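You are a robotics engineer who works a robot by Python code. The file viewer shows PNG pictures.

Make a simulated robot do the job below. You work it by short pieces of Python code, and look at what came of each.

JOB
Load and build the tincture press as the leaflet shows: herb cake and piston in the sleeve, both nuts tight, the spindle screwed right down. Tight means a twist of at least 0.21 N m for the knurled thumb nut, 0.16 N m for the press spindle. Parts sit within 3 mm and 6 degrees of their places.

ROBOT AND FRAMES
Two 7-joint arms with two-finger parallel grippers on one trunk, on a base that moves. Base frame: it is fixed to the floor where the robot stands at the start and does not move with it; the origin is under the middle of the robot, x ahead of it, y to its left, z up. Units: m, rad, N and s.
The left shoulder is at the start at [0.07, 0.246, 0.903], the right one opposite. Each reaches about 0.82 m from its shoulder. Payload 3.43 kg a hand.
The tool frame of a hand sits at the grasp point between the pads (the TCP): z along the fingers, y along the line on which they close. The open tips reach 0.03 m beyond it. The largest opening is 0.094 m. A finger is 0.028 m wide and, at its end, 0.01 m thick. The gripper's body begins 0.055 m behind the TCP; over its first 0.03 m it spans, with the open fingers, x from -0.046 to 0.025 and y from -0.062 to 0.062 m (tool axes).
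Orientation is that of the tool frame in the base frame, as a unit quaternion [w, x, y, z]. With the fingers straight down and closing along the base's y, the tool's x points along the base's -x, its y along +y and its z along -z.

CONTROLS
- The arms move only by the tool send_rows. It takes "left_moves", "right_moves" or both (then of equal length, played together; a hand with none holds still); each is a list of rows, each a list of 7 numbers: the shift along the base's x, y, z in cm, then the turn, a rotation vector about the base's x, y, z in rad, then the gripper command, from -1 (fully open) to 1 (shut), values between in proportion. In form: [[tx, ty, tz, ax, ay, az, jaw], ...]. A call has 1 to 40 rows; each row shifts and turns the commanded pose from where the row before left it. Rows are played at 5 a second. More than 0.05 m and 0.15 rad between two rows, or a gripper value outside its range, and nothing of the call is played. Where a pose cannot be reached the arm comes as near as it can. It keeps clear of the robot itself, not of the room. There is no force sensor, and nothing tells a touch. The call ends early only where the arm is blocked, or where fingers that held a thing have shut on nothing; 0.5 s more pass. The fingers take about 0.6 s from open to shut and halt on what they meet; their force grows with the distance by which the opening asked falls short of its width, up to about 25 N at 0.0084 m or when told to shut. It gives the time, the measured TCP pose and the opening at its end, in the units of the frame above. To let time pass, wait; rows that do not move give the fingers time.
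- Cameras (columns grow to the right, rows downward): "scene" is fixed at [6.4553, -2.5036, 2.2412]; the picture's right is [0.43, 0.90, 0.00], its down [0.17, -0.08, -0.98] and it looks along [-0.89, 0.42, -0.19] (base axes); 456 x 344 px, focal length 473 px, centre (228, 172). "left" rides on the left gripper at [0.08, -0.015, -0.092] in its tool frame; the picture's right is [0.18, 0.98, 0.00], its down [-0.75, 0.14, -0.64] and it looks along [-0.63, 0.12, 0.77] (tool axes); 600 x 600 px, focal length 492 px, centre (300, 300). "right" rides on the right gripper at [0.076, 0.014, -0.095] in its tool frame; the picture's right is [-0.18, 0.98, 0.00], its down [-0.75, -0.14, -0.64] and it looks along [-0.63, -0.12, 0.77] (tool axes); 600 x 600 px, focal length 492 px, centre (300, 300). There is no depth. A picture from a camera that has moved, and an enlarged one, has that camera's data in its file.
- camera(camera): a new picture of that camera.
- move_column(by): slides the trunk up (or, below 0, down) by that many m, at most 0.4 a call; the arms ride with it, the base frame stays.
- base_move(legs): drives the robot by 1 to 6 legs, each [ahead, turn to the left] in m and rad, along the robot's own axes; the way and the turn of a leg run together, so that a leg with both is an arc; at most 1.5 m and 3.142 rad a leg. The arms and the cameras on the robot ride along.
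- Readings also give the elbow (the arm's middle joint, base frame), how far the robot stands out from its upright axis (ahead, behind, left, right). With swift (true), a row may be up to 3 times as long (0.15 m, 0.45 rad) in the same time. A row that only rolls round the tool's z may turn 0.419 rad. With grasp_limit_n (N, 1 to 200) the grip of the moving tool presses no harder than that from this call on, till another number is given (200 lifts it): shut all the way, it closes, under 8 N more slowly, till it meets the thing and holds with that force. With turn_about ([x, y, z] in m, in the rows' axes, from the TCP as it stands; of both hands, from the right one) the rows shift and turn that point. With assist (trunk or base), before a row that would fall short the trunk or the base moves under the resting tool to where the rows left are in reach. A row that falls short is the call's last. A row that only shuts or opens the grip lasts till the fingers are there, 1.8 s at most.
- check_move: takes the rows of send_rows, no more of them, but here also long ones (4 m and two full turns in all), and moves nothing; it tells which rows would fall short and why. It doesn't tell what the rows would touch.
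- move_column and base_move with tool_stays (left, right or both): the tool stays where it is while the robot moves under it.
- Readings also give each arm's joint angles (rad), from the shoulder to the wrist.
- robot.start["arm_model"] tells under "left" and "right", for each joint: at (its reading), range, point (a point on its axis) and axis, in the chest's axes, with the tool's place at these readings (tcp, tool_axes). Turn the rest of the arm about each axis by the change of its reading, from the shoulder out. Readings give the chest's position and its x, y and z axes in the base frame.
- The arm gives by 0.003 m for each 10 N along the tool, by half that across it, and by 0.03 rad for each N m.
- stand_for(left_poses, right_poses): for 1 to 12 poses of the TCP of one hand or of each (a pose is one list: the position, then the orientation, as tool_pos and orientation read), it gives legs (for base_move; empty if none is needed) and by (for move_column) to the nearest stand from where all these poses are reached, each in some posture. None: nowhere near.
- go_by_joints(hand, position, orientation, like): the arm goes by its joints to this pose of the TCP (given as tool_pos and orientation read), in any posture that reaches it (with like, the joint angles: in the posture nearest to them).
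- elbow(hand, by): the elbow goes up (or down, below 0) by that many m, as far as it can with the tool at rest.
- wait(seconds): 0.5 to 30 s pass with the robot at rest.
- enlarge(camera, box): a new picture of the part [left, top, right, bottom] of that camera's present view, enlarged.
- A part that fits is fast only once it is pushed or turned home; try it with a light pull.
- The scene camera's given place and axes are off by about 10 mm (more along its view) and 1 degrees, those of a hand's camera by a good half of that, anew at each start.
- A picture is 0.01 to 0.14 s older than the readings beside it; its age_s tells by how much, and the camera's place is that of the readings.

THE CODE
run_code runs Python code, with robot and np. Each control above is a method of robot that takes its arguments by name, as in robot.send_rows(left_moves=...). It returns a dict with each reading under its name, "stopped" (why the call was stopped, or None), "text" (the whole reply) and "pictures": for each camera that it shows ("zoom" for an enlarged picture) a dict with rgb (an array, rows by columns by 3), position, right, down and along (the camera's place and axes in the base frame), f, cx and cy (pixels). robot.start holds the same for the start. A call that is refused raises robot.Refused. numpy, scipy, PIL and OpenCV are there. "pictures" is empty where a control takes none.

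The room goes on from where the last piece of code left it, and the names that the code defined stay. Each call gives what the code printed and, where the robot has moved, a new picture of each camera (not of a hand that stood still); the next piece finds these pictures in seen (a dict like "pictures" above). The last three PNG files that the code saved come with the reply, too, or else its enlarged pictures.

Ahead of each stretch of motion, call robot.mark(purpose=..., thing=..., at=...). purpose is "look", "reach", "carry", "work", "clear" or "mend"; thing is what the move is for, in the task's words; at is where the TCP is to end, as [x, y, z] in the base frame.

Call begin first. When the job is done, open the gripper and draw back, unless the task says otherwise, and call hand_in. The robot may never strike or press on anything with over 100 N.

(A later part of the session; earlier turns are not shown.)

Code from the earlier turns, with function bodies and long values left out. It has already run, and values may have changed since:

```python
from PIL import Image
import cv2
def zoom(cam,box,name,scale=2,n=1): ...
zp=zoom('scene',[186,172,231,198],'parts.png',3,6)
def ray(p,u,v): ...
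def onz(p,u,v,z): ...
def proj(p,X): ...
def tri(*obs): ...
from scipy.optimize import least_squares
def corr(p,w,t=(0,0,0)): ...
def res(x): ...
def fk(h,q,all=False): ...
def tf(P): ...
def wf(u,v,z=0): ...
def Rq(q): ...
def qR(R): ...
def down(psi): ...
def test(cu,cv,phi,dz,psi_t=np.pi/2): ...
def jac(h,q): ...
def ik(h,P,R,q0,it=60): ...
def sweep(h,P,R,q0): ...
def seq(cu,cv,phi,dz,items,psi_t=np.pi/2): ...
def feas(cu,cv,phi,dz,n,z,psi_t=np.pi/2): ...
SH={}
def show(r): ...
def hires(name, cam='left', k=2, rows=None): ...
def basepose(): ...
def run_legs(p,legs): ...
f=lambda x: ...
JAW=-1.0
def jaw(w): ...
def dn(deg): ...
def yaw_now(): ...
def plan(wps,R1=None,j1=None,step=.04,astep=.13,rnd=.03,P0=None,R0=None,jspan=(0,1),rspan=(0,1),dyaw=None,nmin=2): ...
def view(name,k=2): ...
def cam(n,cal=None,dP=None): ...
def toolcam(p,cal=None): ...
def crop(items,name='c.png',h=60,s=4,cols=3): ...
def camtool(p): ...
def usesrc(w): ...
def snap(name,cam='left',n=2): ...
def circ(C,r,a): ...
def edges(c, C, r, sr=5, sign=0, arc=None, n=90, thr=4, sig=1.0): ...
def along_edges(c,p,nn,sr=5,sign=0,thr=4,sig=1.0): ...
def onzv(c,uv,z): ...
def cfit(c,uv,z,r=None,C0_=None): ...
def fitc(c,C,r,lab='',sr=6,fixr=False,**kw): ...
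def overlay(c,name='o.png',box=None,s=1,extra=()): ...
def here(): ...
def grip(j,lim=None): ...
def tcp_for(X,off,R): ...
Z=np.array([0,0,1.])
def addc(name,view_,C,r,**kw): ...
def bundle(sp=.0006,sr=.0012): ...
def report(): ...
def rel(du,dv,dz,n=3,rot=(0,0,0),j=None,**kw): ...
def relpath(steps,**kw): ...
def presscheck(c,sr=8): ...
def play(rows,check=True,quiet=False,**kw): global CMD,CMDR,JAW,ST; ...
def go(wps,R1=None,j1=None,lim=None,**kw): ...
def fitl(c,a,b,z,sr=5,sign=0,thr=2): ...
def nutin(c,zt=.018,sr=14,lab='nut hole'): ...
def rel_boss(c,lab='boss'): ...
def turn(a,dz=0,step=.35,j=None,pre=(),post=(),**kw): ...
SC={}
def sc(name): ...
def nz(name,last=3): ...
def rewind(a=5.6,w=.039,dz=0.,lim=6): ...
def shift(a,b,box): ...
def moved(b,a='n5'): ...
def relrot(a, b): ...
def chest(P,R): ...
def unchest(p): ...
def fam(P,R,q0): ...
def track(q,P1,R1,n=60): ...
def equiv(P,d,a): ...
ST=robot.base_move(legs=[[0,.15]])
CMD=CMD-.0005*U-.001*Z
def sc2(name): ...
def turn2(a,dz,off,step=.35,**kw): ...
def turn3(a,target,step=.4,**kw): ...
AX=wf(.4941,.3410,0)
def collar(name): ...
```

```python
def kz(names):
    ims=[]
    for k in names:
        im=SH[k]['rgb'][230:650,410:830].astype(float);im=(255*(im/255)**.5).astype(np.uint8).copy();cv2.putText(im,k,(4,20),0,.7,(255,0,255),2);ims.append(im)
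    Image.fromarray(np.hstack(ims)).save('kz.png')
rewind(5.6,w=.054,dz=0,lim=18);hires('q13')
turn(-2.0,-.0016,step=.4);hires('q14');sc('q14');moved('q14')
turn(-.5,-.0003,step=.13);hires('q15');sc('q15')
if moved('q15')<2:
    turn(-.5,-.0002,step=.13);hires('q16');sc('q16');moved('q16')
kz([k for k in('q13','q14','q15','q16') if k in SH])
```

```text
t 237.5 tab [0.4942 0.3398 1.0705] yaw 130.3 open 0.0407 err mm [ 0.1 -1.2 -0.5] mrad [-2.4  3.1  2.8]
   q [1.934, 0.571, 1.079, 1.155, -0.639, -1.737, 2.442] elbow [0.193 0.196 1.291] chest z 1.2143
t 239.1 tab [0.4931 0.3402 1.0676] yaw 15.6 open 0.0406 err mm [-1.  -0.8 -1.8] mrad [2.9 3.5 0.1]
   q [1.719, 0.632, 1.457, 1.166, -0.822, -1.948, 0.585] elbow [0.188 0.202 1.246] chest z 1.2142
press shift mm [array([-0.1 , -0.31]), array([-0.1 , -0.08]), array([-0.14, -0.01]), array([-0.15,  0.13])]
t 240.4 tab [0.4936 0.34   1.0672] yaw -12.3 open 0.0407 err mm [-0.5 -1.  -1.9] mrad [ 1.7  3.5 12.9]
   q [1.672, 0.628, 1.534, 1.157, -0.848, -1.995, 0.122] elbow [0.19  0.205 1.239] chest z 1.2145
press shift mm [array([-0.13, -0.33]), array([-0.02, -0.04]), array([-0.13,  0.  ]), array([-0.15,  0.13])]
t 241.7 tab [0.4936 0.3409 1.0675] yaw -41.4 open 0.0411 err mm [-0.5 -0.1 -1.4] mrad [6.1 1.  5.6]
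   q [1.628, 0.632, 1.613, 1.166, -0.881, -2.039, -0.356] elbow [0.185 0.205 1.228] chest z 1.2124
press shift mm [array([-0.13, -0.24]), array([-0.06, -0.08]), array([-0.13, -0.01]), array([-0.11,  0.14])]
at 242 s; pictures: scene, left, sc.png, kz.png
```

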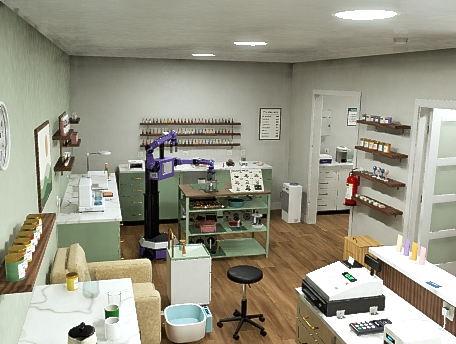

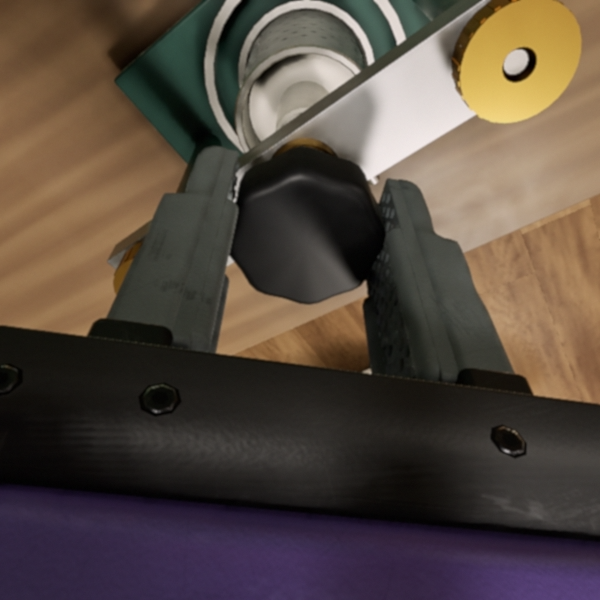

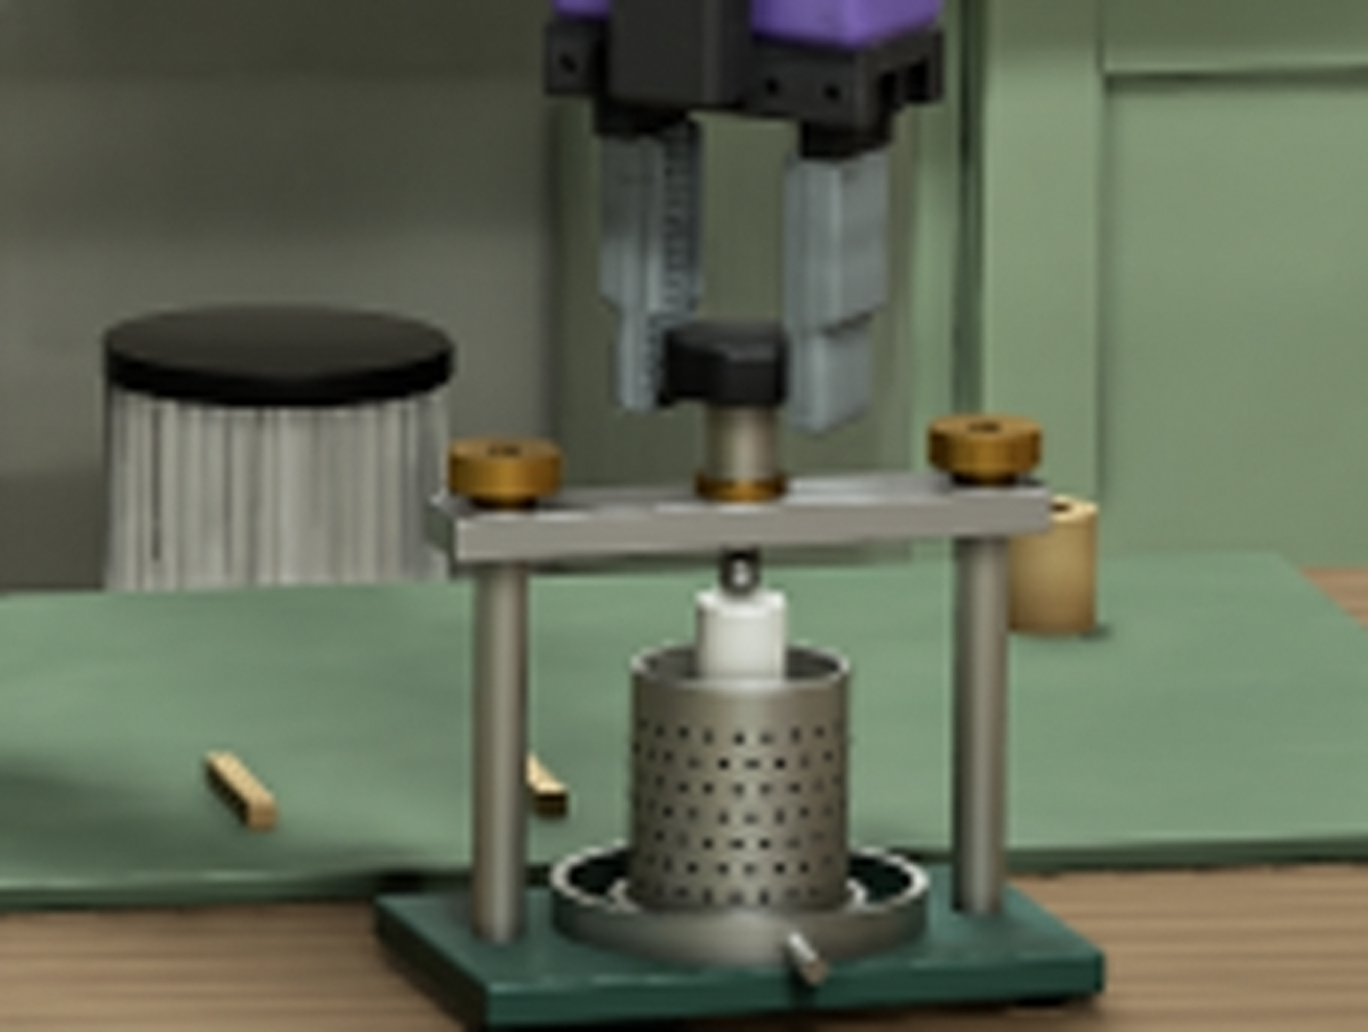

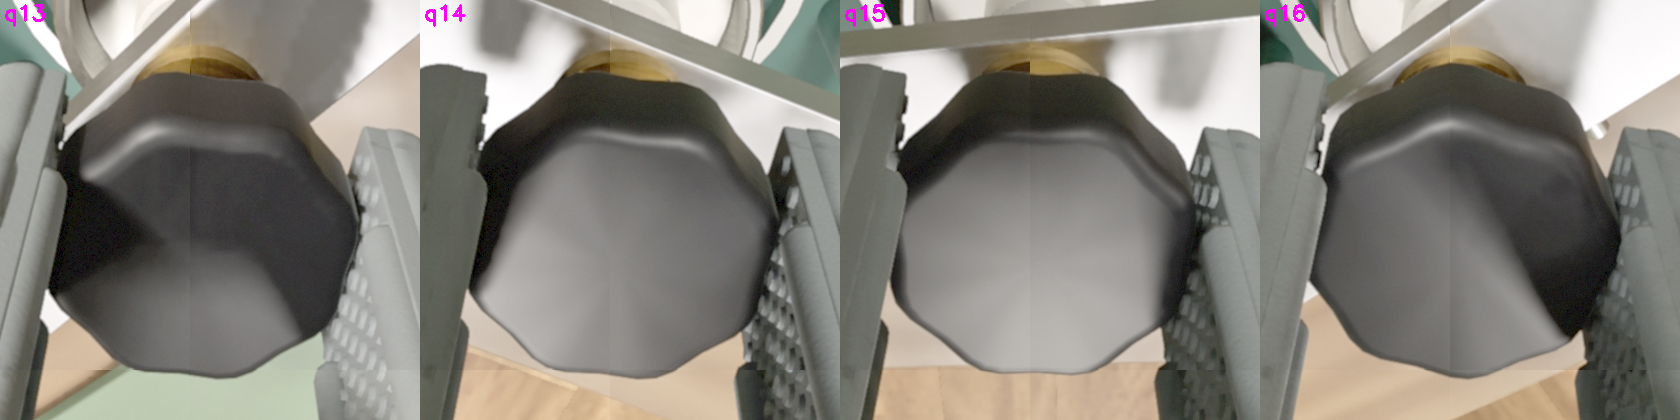

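```python
for k in('q14','q15','q16'):
    c=cam(k);C=c['P']*[1,1,0]+Z*1.0545
    e=edges(c,C,.0212,12,sign=1,arc=(125,235),n=240);Q=onzv(c,e,C[2])
    def f(x):
        d=Q[:,:2]-x[:2];a=np.arctan2(d[:,1],d[:,0]);return np.linalg.norm(d,axis=1)-(x[2]+x[3]*np.cos(8*a)+x[4]*np.sin(8*a))
    s=least_squares(f,[*C[:2],.021,0,0],loss='cauchy',f_scale=.0003,x_scale=.001);print(k,'lobe heading mod 45:',round(np.degrees(np.arctan2(s.x[4],s.x[3]))/8,1),np.hypot(*s.x[3:]).round(4))
zoom('scene',[205,176,217,185],'sc.png',2,6);
```

```text
q14 lobe heading mod 45: -15.1 0.0007
q15 lobe heading mod 45: 8.0 0.0006
q16 lobe heading mod 45: 6.1 0.0006
at 242 s; pictures: sc.png
```

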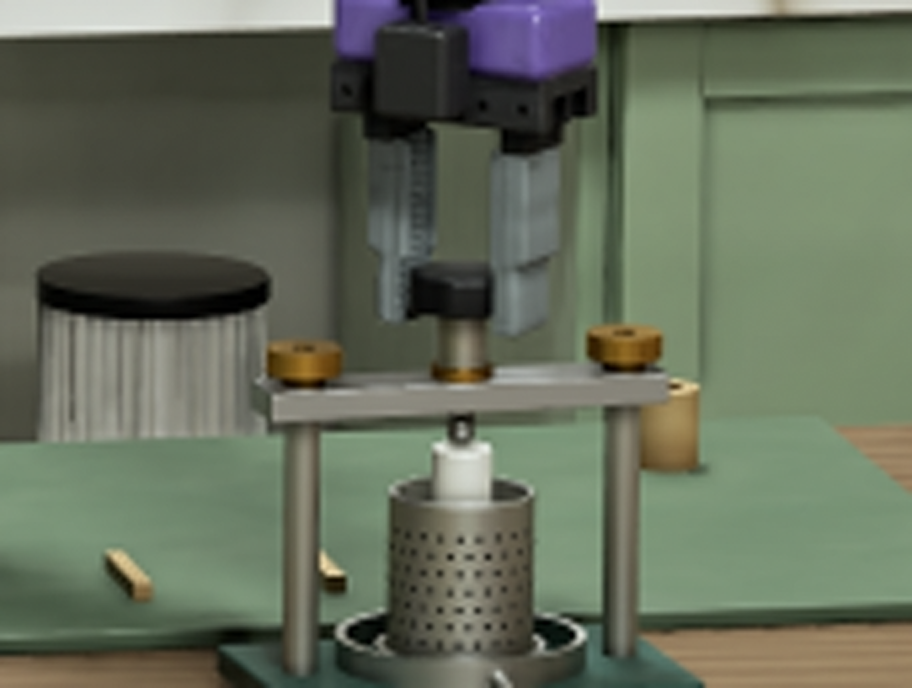

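```python
T=wf(.42,.27,1.19)
robot.mark(purpose='clear',thing='press spindle',at=T.tolist())
grip(jaw(.06),200)
go([CMD*[1,1,0]+Z*1.135,T],None,-1,rnd=.03,jspan=(.25,1),step=.035)
p=view('end');sc('end');moved('end')
ze=zoom('scene',[186,172,231,198],None,1,4)
Image.fromarray(cv2.resize(np.hstack([zp['rgb'],ze['rgb']]),None,fx=2,fy=2,interpolation=cv2.INTER_CUBIC)).save('cmp.png')
```

```text
t 242.9 tab [0.4936 0.341  1.0671] yaw -41.6 open 0.0602 err mm [-0.5  0.  -1.8] mrad [5.  1.5 3.1]
   q [1.627, 0.63, 1.613, 1.161, -0.883, -2.037, -0.36] elbow [0.185 0.205 1.228] chest z 1.2123
t 244.8 tab [0.4191 0.27   1.1871] yaw -41.5 open 0.094 err mm [-0.9 -0.  -2.9] mrad [-1.2 -4.5  4.4]
   q [1.922, 0.895, 1.569, 1.599, -0.489, -2.311, 0.01] elbow [0.102 0.203 1.282] chest z 1.2149
press shift mm [array([-0.1, -0.4]), array([-0.03, -0.06]), array([-0.14,  0.01]), array([-0.08,  0.06])]
at 245 s; pictures: scene, left, v.png, sc.png, cmp.png
```

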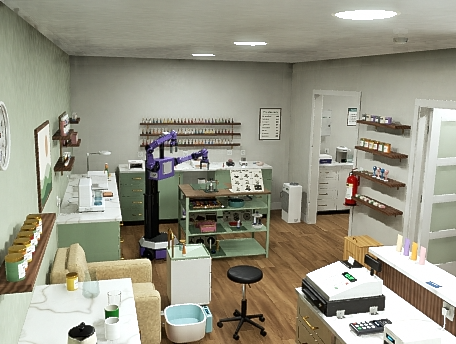

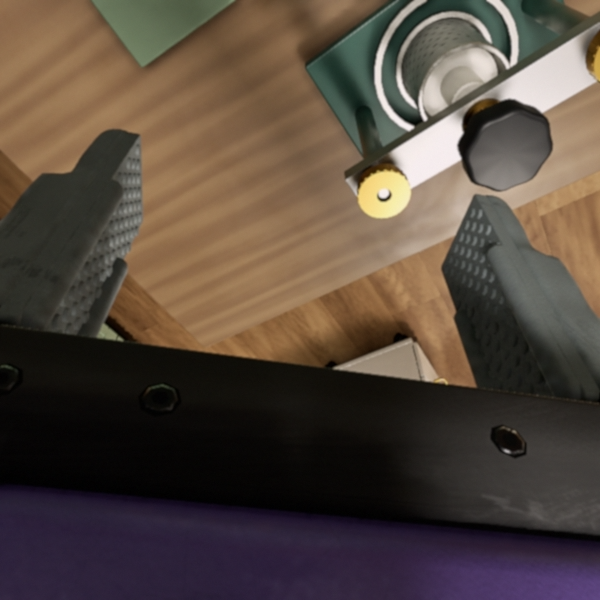

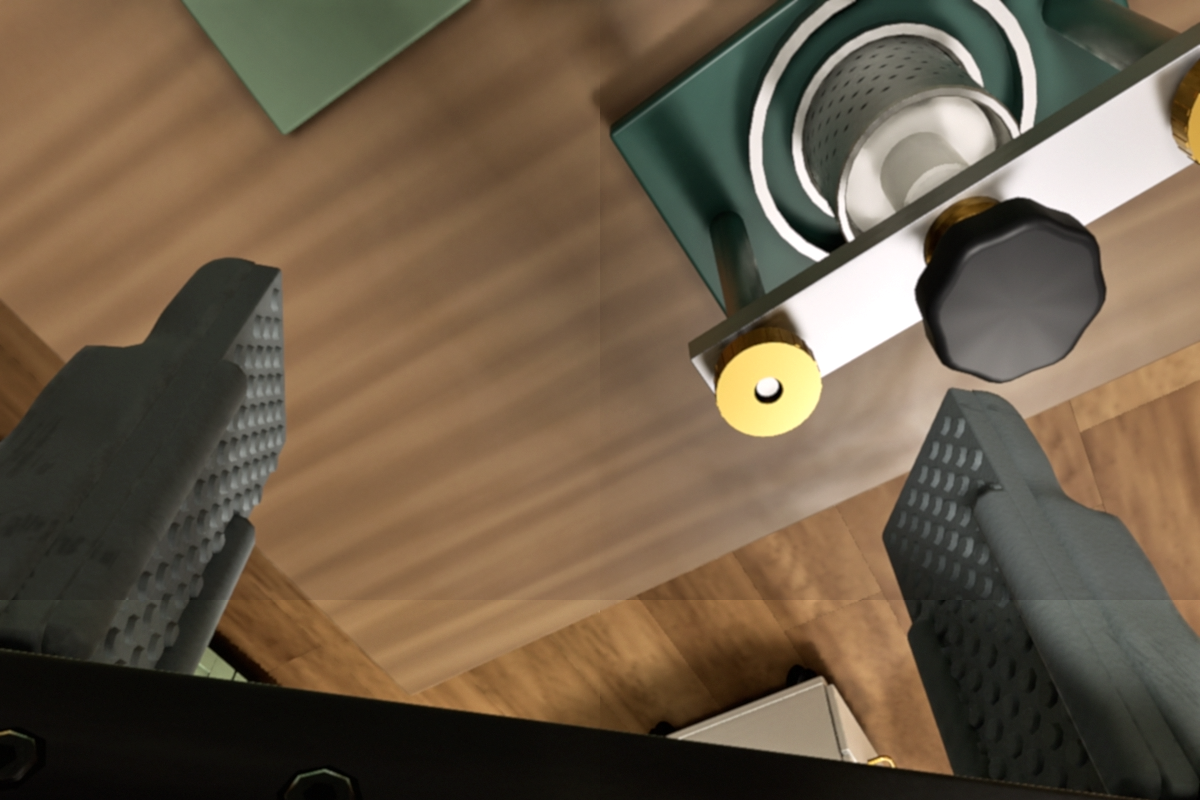

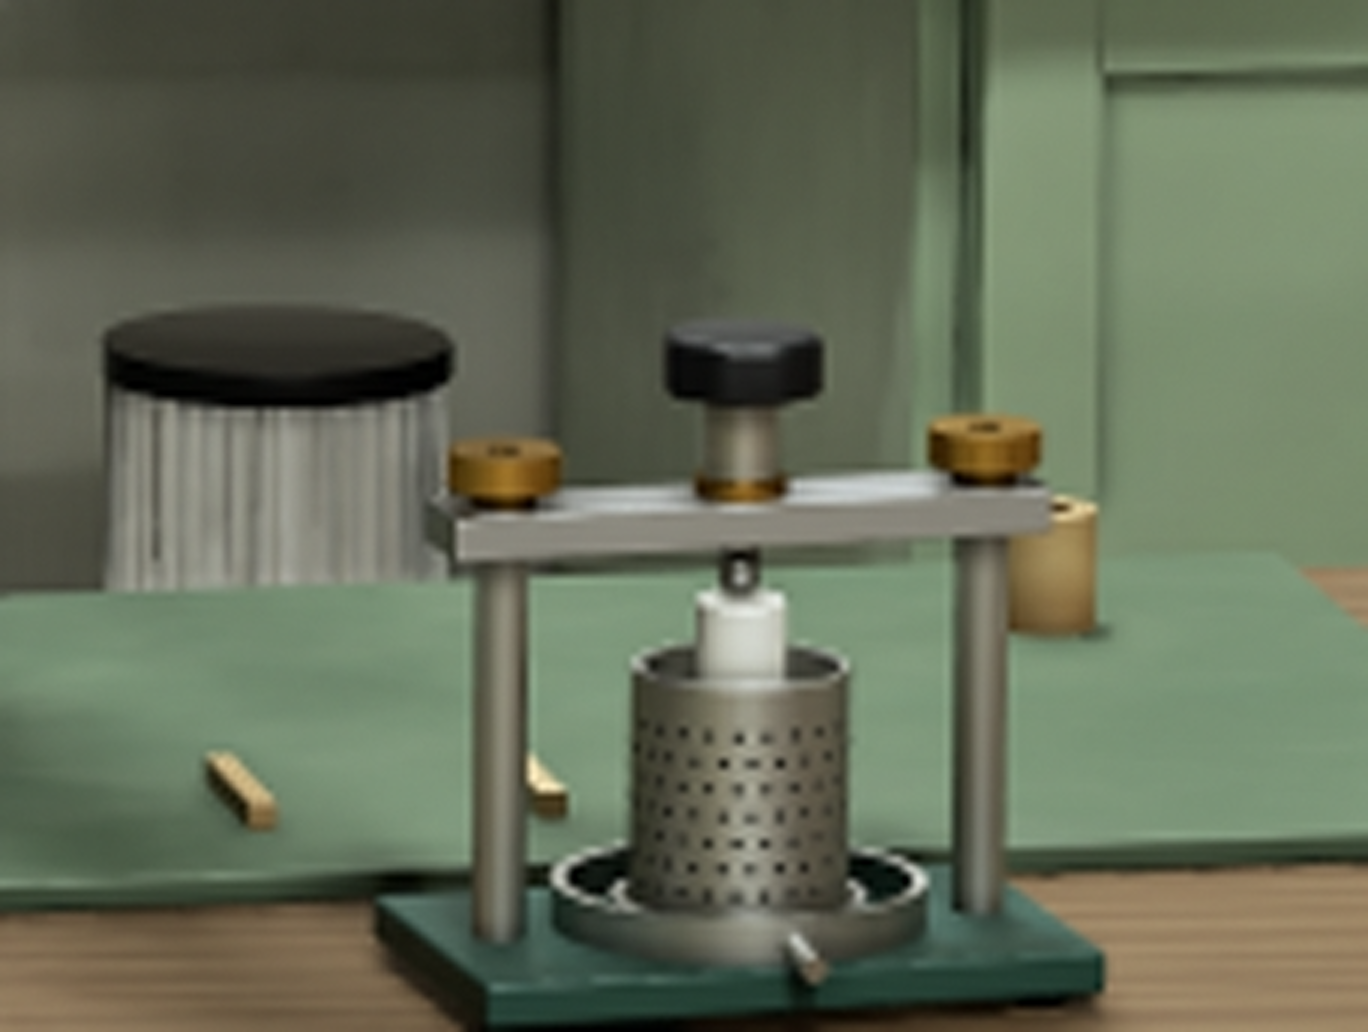

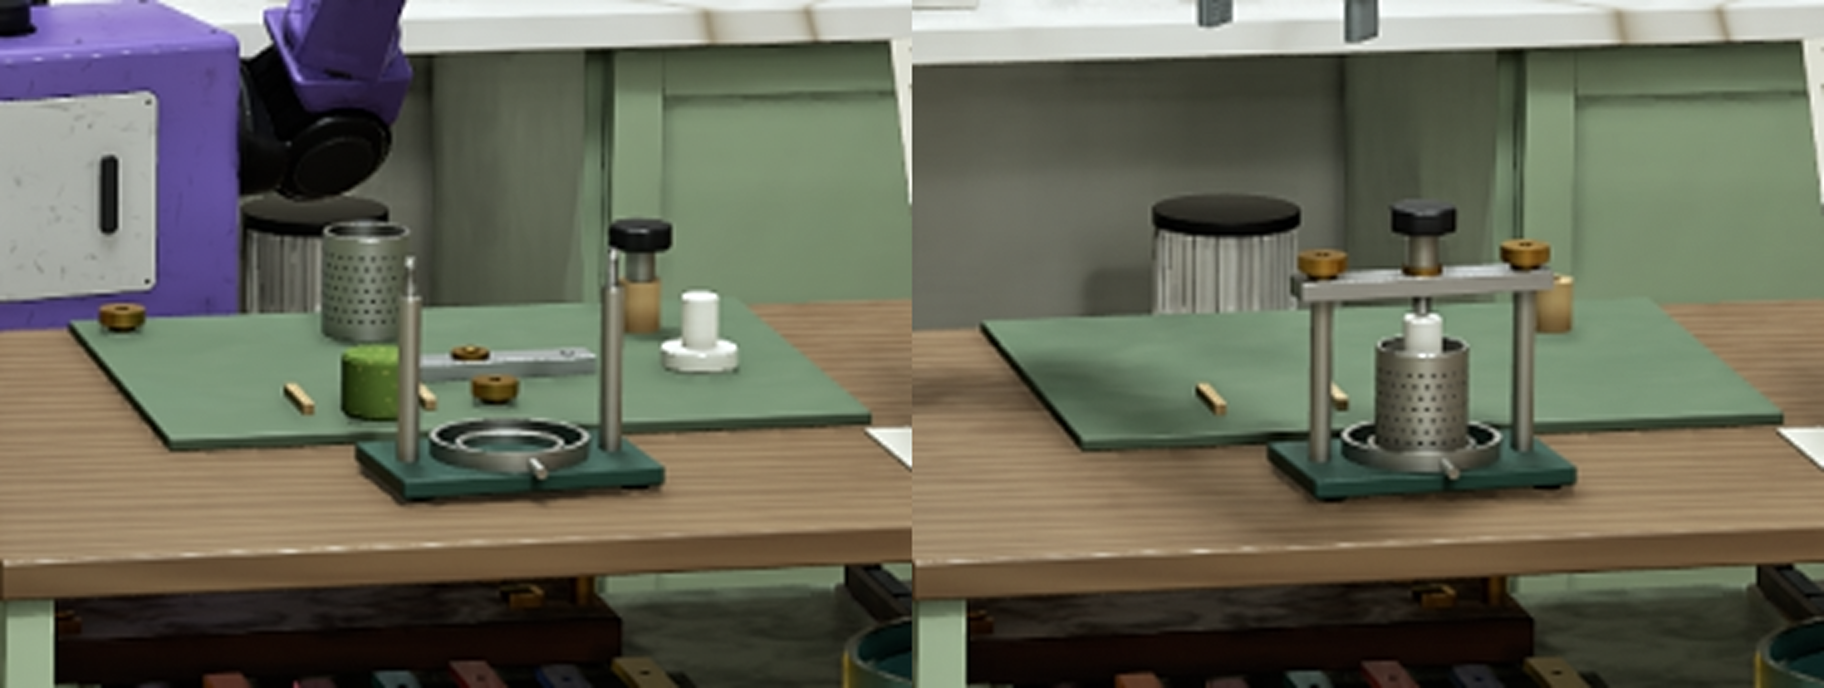

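Request:
hand_in()

```text
Handed in.
```

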